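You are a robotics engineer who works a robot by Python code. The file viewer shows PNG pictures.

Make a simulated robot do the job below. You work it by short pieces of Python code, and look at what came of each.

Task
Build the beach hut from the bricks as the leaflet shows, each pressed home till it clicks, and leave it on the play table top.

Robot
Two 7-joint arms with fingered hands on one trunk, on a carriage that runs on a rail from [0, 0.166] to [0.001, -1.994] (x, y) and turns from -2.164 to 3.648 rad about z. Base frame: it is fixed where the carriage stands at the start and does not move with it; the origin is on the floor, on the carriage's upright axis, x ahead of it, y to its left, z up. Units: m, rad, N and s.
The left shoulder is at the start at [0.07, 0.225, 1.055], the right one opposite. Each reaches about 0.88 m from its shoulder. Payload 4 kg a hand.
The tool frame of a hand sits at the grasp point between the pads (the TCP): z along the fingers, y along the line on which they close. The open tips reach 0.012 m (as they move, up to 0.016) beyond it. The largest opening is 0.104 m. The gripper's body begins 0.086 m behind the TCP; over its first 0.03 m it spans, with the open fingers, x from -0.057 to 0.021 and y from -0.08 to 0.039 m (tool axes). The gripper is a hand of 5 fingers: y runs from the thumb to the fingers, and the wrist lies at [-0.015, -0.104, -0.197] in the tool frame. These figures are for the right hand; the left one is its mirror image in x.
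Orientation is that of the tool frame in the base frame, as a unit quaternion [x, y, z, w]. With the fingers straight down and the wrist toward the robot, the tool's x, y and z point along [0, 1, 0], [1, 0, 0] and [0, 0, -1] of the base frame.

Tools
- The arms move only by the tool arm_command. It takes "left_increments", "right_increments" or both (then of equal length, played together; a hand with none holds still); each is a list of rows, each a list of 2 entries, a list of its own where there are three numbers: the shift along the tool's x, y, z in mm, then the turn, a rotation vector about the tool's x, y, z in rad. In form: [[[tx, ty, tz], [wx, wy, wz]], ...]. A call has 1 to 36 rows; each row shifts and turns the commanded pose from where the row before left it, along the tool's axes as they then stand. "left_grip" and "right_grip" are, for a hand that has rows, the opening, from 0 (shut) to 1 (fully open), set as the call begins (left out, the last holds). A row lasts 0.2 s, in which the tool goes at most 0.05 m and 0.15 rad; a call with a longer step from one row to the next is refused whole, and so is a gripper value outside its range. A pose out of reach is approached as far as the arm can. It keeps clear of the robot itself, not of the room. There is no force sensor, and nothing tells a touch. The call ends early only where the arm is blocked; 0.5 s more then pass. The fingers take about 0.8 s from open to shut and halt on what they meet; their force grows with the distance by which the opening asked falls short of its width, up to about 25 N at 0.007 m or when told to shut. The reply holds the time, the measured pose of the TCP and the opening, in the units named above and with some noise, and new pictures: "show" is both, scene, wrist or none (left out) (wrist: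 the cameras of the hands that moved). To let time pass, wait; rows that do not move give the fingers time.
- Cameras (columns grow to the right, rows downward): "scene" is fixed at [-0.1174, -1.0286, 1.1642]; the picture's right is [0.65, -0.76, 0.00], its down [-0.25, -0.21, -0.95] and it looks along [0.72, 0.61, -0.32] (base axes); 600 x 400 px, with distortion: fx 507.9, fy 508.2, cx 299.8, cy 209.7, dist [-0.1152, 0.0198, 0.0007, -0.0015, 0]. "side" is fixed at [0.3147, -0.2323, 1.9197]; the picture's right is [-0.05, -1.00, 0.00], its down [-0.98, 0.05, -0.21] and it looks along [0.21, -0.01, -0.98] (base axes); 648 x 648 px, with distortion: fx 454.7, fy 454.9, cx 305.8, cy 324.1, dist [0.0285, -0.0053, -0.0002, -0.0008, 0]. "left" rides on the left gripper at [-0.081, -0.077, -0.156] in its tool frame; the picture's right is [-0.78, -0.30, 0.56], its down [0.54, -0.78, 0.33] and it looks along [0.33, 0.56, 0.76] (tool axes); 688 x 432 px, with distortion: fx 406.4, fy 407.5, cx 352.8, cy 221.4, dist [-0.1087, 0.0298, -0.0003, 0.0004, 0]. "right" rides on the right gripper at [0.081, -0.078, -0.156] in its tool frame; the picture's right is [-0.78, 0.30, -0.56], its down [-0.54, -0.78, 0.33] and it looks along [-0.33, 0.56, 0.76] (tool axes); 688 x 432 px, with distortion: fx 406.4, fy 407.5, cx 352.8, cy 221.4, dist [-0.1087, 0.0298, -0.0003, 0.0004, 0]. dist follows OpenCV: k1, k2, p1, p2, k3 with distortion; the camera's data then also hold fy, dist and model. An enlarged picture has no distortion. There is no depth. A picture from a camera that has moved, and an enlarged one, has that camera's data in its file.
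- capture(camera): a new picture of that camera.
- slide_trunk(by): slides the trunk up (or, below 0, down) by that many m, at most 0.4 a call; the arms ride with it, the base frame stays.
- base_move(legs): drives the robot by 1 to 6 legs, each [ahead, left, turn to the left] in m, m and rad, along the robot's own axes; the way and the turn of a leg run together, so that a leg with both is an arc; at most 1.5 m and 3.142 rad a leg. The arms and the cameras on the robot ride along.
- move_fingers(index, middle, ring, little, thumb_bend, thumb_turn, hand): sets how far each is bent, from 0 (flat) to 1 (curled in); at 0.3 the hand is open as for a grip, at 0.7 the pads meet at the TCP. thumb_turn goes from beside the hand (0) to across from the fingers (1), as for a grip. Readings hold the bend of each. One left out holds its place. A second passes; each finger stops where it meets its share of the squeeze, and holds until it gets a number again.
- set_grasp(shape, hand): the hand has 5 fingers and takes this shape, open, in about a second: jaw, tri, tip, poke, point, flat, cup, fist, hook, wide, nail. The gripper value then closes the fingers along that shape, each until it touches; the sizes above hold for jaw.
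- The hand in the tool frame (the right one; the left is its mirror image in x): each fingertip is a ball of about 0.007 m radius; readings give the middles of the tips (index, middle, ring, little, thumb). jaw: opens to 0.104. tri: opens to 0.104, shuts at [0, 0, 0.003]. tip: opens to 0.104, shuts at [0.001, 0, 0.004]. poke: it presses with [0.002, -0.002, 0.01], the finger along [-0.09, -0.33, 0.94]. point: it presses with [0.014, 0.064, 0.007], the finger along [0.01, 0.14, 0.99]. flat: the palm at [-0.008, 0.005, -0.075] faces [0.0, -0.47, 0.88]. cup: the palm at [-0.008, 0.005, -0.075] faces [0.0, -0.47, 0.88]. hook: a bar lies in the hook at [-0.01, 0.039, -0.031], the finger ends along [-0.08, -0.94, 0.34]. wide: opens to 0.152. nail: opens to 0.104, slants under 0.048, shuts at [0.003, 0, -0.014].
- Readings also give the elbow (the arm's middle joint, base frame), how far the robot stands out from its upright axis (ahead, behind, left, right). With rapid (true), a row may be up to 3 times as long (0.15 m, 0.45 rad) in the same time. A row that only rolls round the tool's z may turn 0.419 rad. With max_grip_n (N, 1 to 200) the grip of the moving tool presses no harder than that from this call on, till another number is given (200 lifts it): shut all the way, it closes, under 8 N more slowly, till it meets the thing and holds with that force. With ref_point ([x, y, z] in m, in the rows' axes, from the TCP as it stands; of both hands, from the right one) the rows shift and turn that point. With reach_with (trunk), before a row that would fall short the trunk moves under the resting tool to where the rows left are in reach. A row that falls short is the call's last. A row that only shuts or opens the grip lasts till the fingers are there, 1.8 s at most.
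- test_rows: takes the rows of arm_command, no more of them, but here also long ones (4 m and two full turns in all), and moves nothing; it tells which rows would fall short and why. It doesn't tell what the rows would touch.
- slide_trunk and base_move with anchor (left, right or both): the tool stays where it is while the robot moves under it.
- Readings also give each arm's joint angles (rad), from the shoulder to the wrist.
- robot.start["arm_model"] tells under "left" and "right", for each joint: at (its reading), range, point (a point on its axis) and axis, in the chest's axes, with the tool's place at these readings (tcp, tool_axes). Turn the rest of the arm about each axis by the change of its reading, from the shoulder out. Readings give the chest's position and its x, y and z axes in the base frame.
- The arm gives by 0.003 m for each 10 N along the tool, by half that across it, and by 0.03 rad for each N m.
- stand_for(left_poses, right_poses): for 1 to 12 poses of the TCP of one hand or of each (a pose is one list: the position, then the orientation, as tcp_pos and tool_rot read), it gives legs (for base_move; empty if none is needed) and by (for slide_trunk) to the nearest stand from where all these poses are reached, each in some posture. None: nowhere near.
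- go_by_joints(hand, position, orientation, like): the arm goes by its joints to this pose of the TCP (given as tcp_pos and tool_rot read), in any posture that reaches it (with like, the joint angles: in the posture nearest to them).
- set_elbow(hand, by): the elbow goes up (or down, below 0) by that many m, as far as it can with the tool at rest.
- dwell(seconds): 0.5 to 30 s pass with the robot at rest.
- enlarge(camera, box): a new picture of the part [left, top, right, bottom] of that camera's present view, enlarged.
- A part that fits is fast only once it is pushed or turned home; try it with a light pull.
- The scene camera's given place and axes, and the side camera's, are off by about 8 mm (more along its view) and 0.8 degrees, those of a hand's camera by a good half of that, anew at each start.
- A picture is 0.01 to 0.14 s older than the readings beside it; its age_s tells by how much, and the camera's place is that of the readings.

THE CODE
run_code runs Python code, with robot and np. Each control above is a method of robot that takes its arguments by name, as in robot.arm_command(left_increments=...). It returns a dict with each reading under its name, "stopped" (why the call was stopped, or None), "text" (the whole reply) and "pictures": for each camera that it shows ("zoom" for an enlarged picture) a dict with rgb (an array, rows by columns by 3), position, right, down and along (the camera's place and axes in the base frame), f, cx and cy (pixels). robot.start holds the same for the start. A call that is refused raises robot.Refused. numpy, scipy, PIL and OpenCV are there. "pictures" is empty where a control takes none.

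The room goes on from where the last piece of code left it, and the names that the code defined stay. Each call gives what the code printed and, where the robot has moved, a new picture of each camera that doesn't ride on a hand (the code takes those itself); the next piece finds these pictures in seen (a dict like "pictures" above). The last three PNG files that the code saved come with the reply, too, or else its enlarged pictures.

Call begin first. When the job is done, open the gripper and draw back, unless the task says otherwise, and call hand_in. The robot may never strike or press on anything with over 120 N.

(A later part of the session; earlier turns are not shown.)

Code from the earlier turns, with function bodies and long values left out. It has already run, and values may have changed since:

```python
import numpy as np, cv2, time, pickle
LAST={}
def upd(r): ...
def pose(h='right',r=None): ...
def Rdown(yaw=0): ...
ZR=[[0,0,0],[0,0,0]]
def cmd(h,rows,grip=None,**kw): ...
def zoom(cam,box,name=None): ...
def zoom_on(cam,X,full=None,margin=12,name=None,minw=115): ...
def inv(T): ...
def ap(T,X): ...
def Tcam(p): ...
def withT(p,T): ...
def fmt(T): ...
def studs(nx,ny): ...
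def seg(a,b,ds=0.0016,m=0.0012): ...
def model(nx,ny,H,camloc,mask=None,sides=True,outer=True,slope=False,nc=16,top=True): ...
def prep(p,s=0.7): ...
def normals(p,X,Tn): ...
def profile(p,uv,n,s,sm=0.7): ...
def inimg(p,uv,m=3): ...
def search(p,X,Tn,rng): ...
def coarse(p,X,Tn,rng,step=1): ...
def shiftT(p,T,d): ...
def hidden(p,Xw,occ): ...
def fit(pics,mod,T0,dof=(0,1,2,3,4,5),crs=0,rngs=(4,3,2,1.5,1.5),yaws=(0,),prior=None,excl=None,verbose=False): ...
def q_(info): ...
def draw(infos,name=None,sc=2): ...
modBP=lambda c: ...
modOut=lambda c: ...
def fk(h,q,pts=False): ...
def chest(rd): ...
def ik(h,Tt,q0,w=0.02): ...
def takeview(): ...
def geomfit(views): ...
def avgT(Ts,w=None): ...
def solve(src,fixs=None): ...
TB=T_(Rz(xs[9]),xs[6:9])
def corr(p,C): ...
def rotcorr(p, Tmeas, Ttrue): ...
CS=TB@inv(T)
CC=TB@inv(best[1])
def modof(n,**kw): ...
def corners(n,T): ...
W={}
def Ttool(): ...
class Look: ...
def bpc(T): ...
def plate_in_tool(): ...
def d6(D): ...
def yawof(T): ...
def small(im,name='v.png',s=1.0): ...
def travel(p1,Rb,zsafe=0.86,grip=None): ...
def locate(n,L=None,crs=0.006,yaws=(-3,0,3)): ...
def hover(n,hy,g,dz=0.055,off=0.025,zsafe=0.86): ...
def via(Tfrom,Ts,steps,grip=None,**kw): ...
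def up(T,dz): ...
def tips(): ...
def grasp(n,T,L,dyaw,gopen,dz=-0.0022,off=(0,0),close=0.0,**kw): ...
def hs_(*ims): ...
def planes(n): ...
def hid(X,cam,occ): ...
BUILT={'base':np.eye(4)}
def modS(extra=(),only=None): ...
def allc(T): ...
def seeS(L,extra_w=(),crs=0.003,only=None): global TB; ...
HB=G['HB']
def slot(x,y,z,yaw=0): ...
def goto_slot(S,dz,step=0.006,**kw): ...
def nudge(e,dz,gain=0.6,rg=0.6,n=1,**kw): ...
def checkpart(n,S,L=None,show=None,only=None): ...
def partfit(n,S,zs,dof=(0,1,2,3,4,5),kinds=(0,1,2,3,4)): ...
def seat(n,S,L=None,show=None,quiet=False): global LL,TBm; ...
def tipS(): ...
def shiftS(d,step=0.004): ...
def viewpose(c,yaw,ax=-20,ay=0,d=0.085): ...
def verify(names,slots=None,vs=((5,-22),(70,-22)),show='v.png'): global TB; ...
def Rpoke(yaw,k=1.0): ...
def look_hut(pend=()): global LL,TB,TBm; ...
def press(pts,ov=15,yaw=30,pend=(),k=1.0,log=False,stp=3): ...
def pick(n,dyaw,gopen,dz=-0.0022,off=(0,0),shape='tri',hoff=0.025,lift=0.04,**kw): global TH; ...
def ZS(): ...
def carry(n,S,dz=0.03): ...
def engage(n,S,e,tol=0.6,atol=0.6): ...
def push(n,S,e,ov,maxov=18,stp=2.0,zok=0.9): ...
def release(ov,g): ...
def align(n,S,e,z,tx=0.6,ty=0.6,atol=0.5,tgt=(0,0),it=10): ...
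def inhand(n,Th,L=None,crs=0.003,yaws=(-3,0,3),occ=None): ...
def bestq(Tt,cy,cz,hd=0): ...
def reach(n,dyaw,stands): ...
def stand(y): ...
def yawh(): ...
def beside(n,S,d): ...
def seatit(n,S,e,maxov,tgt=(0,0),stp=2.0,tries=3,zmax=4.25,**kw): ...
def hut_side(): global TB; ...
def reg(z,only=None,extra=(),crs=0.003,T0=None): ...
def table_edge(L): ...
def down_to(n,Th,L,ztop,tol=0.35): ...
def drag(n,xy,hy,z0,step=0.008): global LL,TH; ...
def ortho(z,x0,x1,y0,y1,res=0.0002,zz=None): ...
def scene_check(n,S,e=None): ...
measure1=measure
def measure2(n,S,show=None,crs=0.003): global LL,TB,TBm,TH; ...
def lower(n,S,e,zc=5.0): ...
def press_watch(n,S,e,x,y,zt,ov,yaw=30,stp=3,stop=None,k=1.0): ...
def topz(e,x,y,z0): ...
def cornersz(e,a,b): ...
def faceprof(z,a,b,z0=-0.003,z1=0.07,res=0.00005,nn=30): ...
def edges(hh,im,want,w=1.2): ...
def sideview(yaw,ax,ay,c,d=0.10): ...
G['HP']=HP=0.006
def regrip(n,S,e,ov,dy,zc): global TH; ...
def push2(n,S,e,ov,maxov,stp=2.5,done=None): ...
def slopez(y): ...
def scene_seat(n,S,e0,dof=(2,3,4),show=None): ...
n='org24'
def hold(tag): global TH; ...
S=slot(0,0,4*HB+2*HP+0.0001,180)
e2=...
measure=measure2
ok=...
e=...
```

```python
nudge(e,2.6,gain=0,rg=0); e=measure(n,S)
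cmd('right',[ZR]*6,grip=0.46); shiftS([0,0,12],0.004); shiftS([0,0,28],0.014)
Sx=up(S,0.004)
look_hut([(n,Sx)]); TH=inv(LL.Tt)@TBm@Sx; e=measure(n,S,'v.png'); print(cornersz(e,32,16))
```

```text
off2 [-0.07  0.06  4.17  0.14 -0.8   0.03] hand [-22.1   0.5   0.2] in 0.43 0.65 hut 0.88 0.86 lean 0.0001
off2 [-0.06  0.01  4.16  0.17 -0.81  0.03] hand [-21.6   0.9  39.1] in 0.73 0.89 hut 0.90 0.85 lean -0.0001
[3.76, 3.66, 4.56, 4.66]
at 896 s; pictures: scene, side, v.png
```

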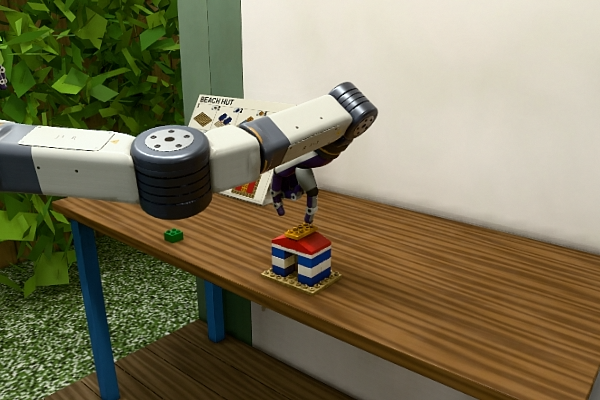

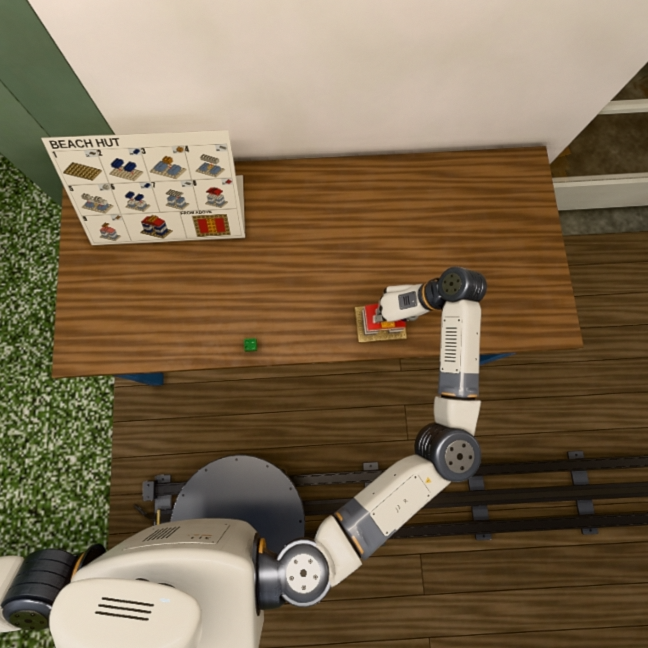

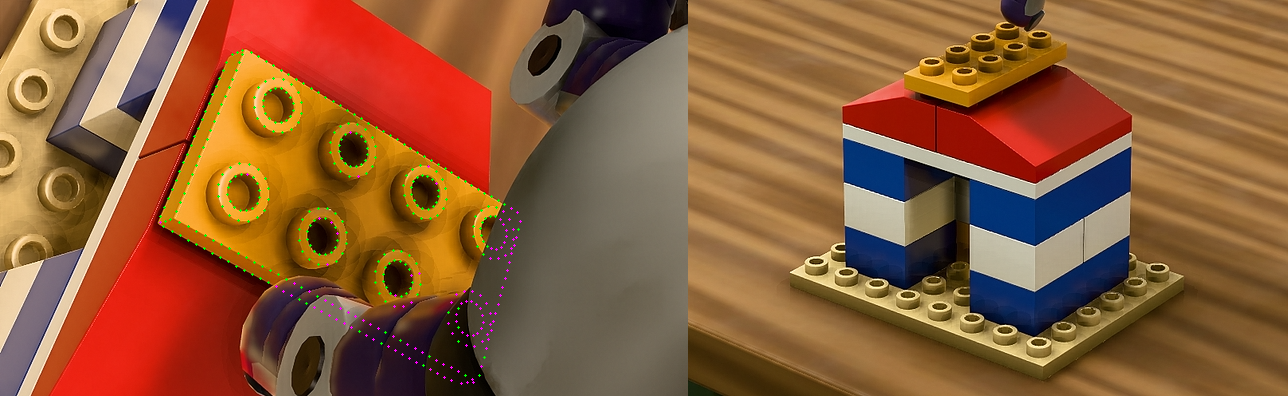

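```python
travel(ap(TB,[0,0,0.15]),Rdown(35),zsafe=0.87)
e=press_watch(n,S,e,-1,0,88.9+4.0,23,yaw=30,stp=2.9,stop=lambda e: e[2]<0.35); print(cornersz(e,32,16))
```

```text
2.9 [ 3.99  0.18 -0.38] in 0.82 0.86 lean 0.0 [ 2.9 -0.6  3.4]
5.8 [ 3.81  0.15 -0.14] in 0.83 0.87 lean 0.0005 [1.2 0.5 2.9]
8.7 [ 3.67 -0.11 -0.08] in 0.83 0.87 lean 0.001 [1.2 0.5 2.9]
11.6 [ 3.56 -0.31 -0.02] in 0.81 0.88 lean 0.0014 [1.2 0.5 2.9]
14.5 [ 3.4  -0.49  0.11] in 0.80 0.87 lean 0.0019 [1.2 0.5 2.9]
17.4 [ 3.2  -0.73  0.38] in 0.80 0.88 lean 0.0022 [1.2 0.5 2.9]
20.299999999999997 [ 0.48 -0.28 -0.03] in 0.78 0.87 lean 0.002 [ 2.5 -0.5  3. ]
23.0 [ 0.47 -0.27  0.  ] in 0.80 0.87 lean 0.0026 [ 2.6 -0.1  2.5]
after [ 0.46 -0.18 -0.01] in 0.92 0.86 xyz 571.62 -460.02 726.58 mm yaw 0.68 ry 0.00 rx 0.00
[0.4, 0.5, 0.52, 0.42]
at 912 s; pictures: scene, side, sc.png
```

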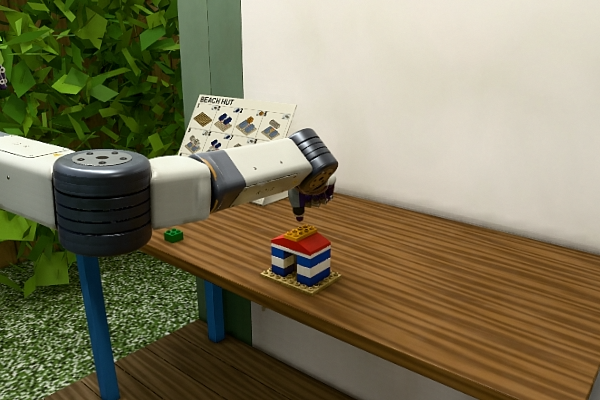

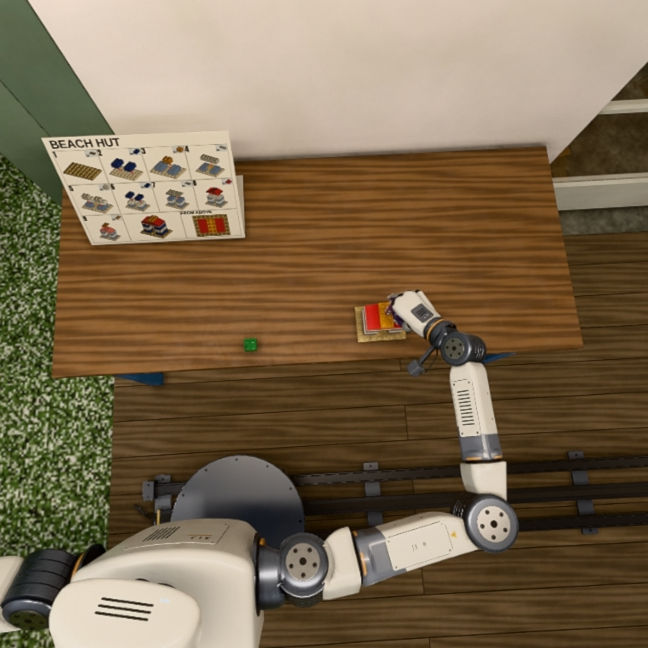

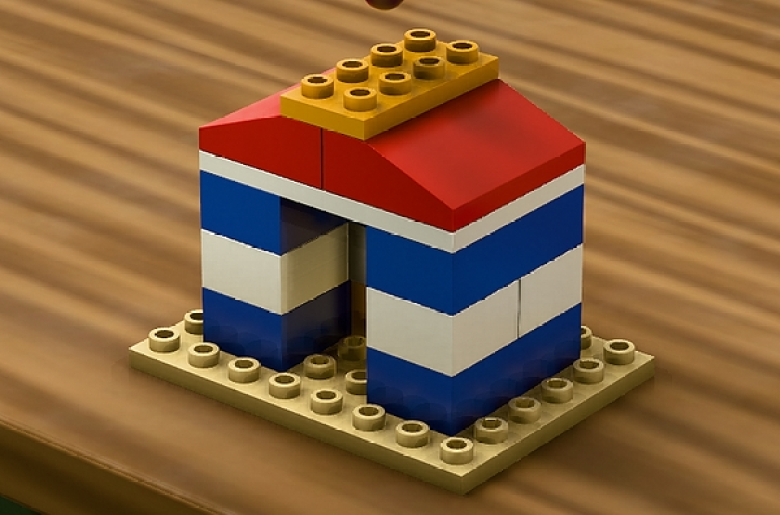

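```python
BUILT[n]=up(S,0.0004)
ims=[]; ZS_=[]
def inspect(yaw,ax,ay,c=(0,0,0.05),d=0.11):
    p,Rb=viewpose(ap(TB,c),yaw,ax,ay,d); travel(p,Rb,zsafe=max(p[2],0.88)); L=Look()
    z=L.z(allc(TB),margin=4); zz,i2=reg(z,crs=0.004); T=i2[0]['T']; print('cam in hut',(np.array(zz['position'])*1000).round(),q_(i2))
    zt=L.z(np.vstack([corners(m,T@BUILT[m]) for m in('redA','redB','org24','w46')]),margin=4)
    ims.append(hs_(z['rgb'],zt['rgb'])); ZS_.append(zz); return L,T
for v in [(30,-35,0),(-25,-12,-28),(-85,0,-22)]:
    try: inspect(*v)
    except RuntimeError as ex: print('skip',v,str(ex)[:160])
small(np.vstack(ims))
```

```text
cam in hut [-224.  -75.  250.] in 0.86(2232) rms 0.35
cam in hut [-47. 209. 245.] in 0.89(2025) rms 0.35
cam in hut [137. 101. 287.] in 0.96(2345) rms 0.28
at 919 s; pictures: scene, side, v.png
```

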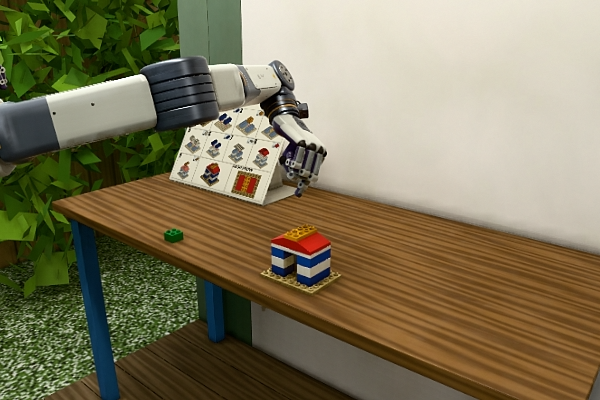

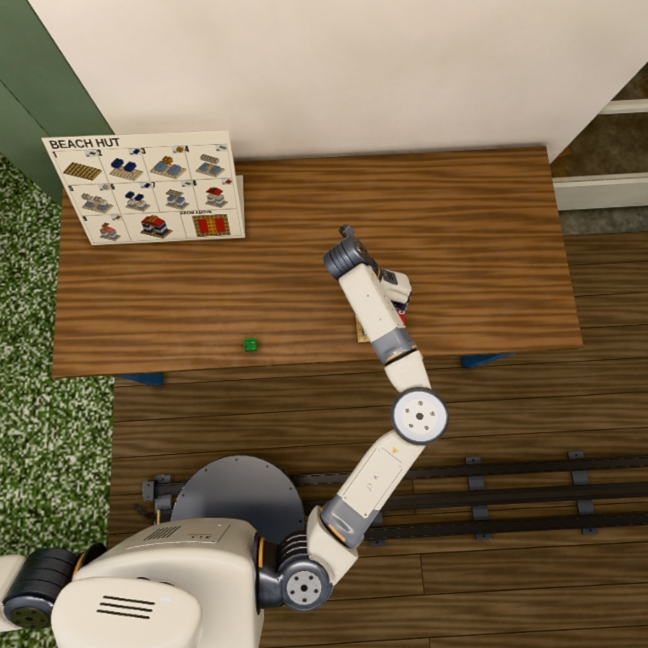

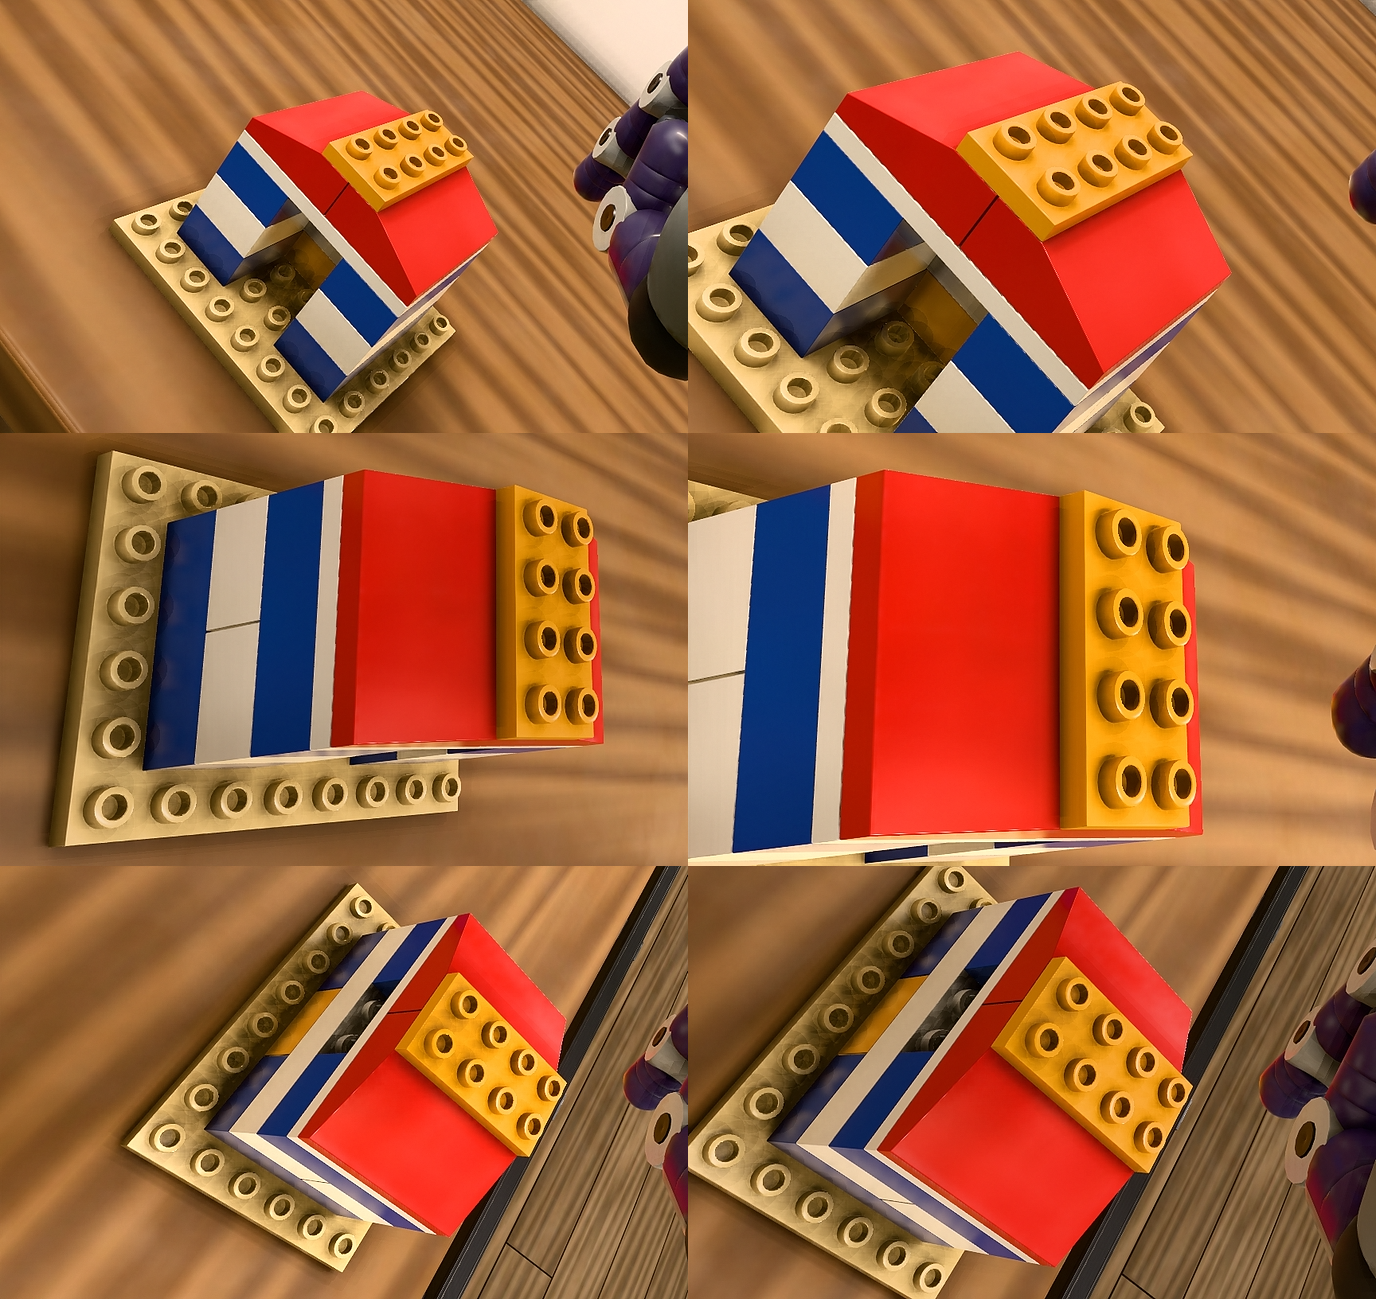

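```python
p,R=pose(); travel([0.52,-0.42,0.95],Rdown(-20),zsafe=0.95)
upd(robot.set_grasp(shape='jaw',hand='right')); cmd('right',[ZR]*3,grip=1.0,max_grip_n=200)
travel([0.40,-0.16,1.0],Rdown(20),zsafe=1.0)
upd(robot.dwell(seconds=2))
z=corr(zoom_on('scene',ap(inv(CC),allc(TB)),margin=3,minw=100),CC); zsc,i2=reg(z,crs=0.004); print(q_(i2))
for a,b in [((-0.028,-0.0478),(-0.006,-0.0478)),((0.006,-0.0478),(0.028,-0.0478)),((-0.0318,-0.044),(-0.0318,-0.02)),((-0.0318,0.02),(-0.0318,0.044))]:
    hh,im=faceprof(zsc,a,b); print('scene',a,edges(hh,im,[19.2,38.4,57.7,63.7]))
for zz,faces in [(ZS_[1],[((-0.028,0.0478),(-0.006,0.0478)),((0.006,0.0478),(0.028,0.0478))]),(ZS_[2],[((0.0318,-0.044),(0.0318,-0.02)),((0.0318,0.02),(0.0318,0.044))])]:
    for a,b in faces:
        hh,im=faceprof(zz,a,b); print('hand',a,edges(hh,im,[19.2,38.4,57.7,63.7]))
hh,im=faceprof(zsc,(-0.0318,-0.012),(-0.0318,0.012),0.06,0.095); print('ridge',edges(hh,im,[63.7,82.9,89.0]))
for m in ('redA','redB','org24'):
    e,info=partfit(m,BUILT[m],ZS_+[zsc],(2,3,4)); print(m,e[2:5])
hut_side()
zz=corr(zoom('side',[196,290,304,398]),CS); T,info=fit(zz,modof('green'),W['green'],dof=(0,1,5),crs=0.005,rngs=(3,2,1.5)); print('green',fmt(T),'was',fmt(W['green']),q_(info))
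zs=zoom_on('side',ap(inv(CS),allc(TB)),minw=100); zl=zoom('side',[40,120,250,255])
small(hs_(cv2.resize(z['rgb'],(682,450)),cv2.resize(zs['rgb'],(450,450)),cv2.resize(zl['rgb'],(450,450))))
print(LAST['right_tcp_pos'],LAST['right_finger_gap'],LAST['left_tcp_pos'],LAST['left_finger_gap'])
```

```text
in 0.87(2235) rms 0.37
scene (-0.028, -0.0478) [19.3, 38.4, 57.6, 63.95]
scene (0.006, -0.0478) [19.5, 38.55, 57.7, 64.05]
scene (-0.0318, -0.044) [19.25, 38.35, 57.65, 63.85]
scene (-0.0318, 0.02) [19.4, 38.5, 57.65, 63.9]
hand (-0.028, 0.0478) [19.3, 38.4, 57.5, 63.85]
hand (0.006, 0.0478) [19.4, 38.45, 57.55, 63.95]
hand (0.0318, -0.044) [19.45, 38.35, 57.6, 63.8]
hand (0.0318, 0.02) [19.3, 38.2, 57.55, 63.7]
ridge [63.85, 83.45, 89.3]
redA [ 0.11 -0.35  0.01]
redB [0.16 0.36 0.1 ]
org24 [ 0.06 -0.41  0.02]
side xyz 571.75 -460.05 726.58 mm yaw 0.73 ry 0.00 rx 0.00 in 0.87(2093) rms 0.33
green xyz 530.03 -111.94 739.98 mm yaw 0.36 ry 0.00 rx 0.00 was xyz 530.10 -112.00 739.98 mm yaw 0.58 ry 0.00 rx 0.00 in 0.72(198) rms 0.37
[0.3994, -0.1599, 1.0014] 0.1011 [0.3295, 0.3976, 1.0629] 0.1036
at 929 s; pictures: scene, side, v.png
```

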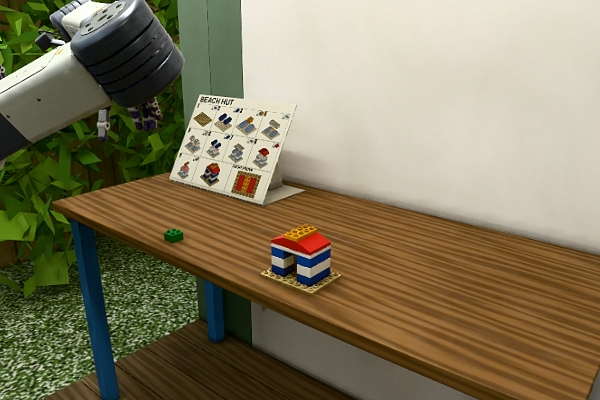

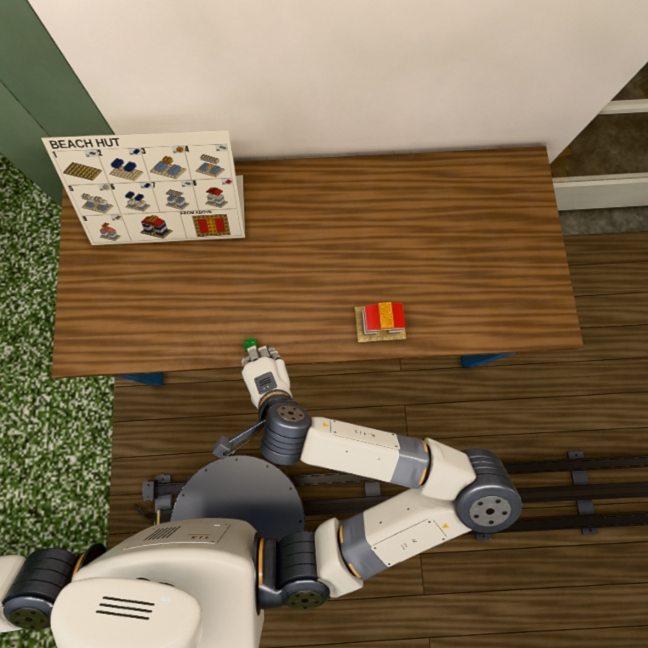

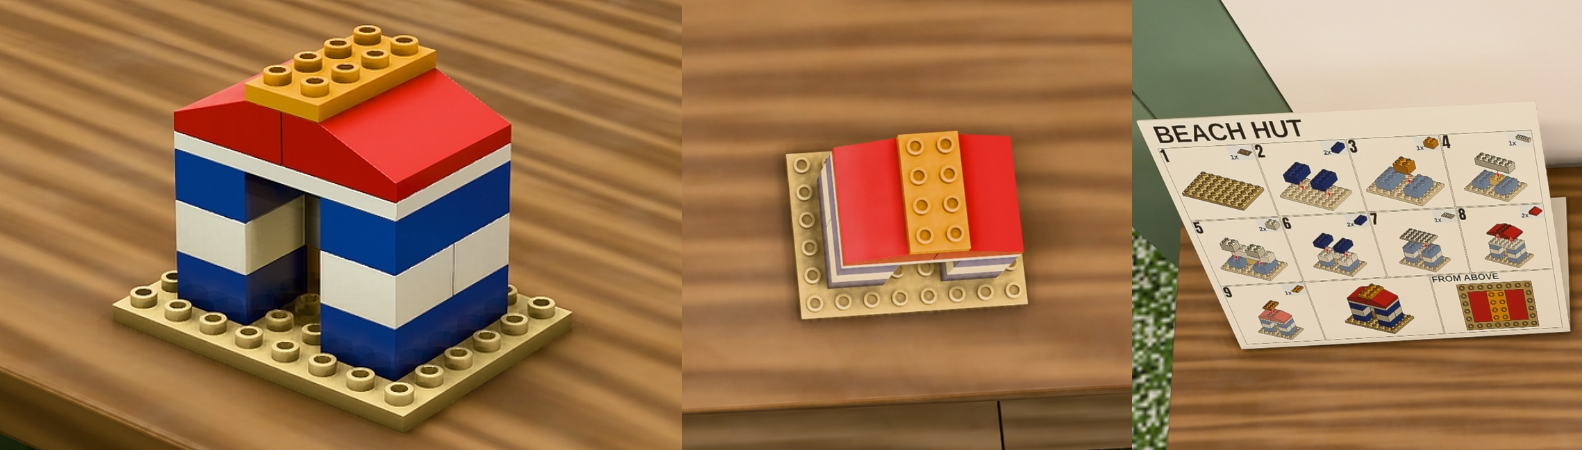

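Request:
hand_in()

```text
Handed in.
```

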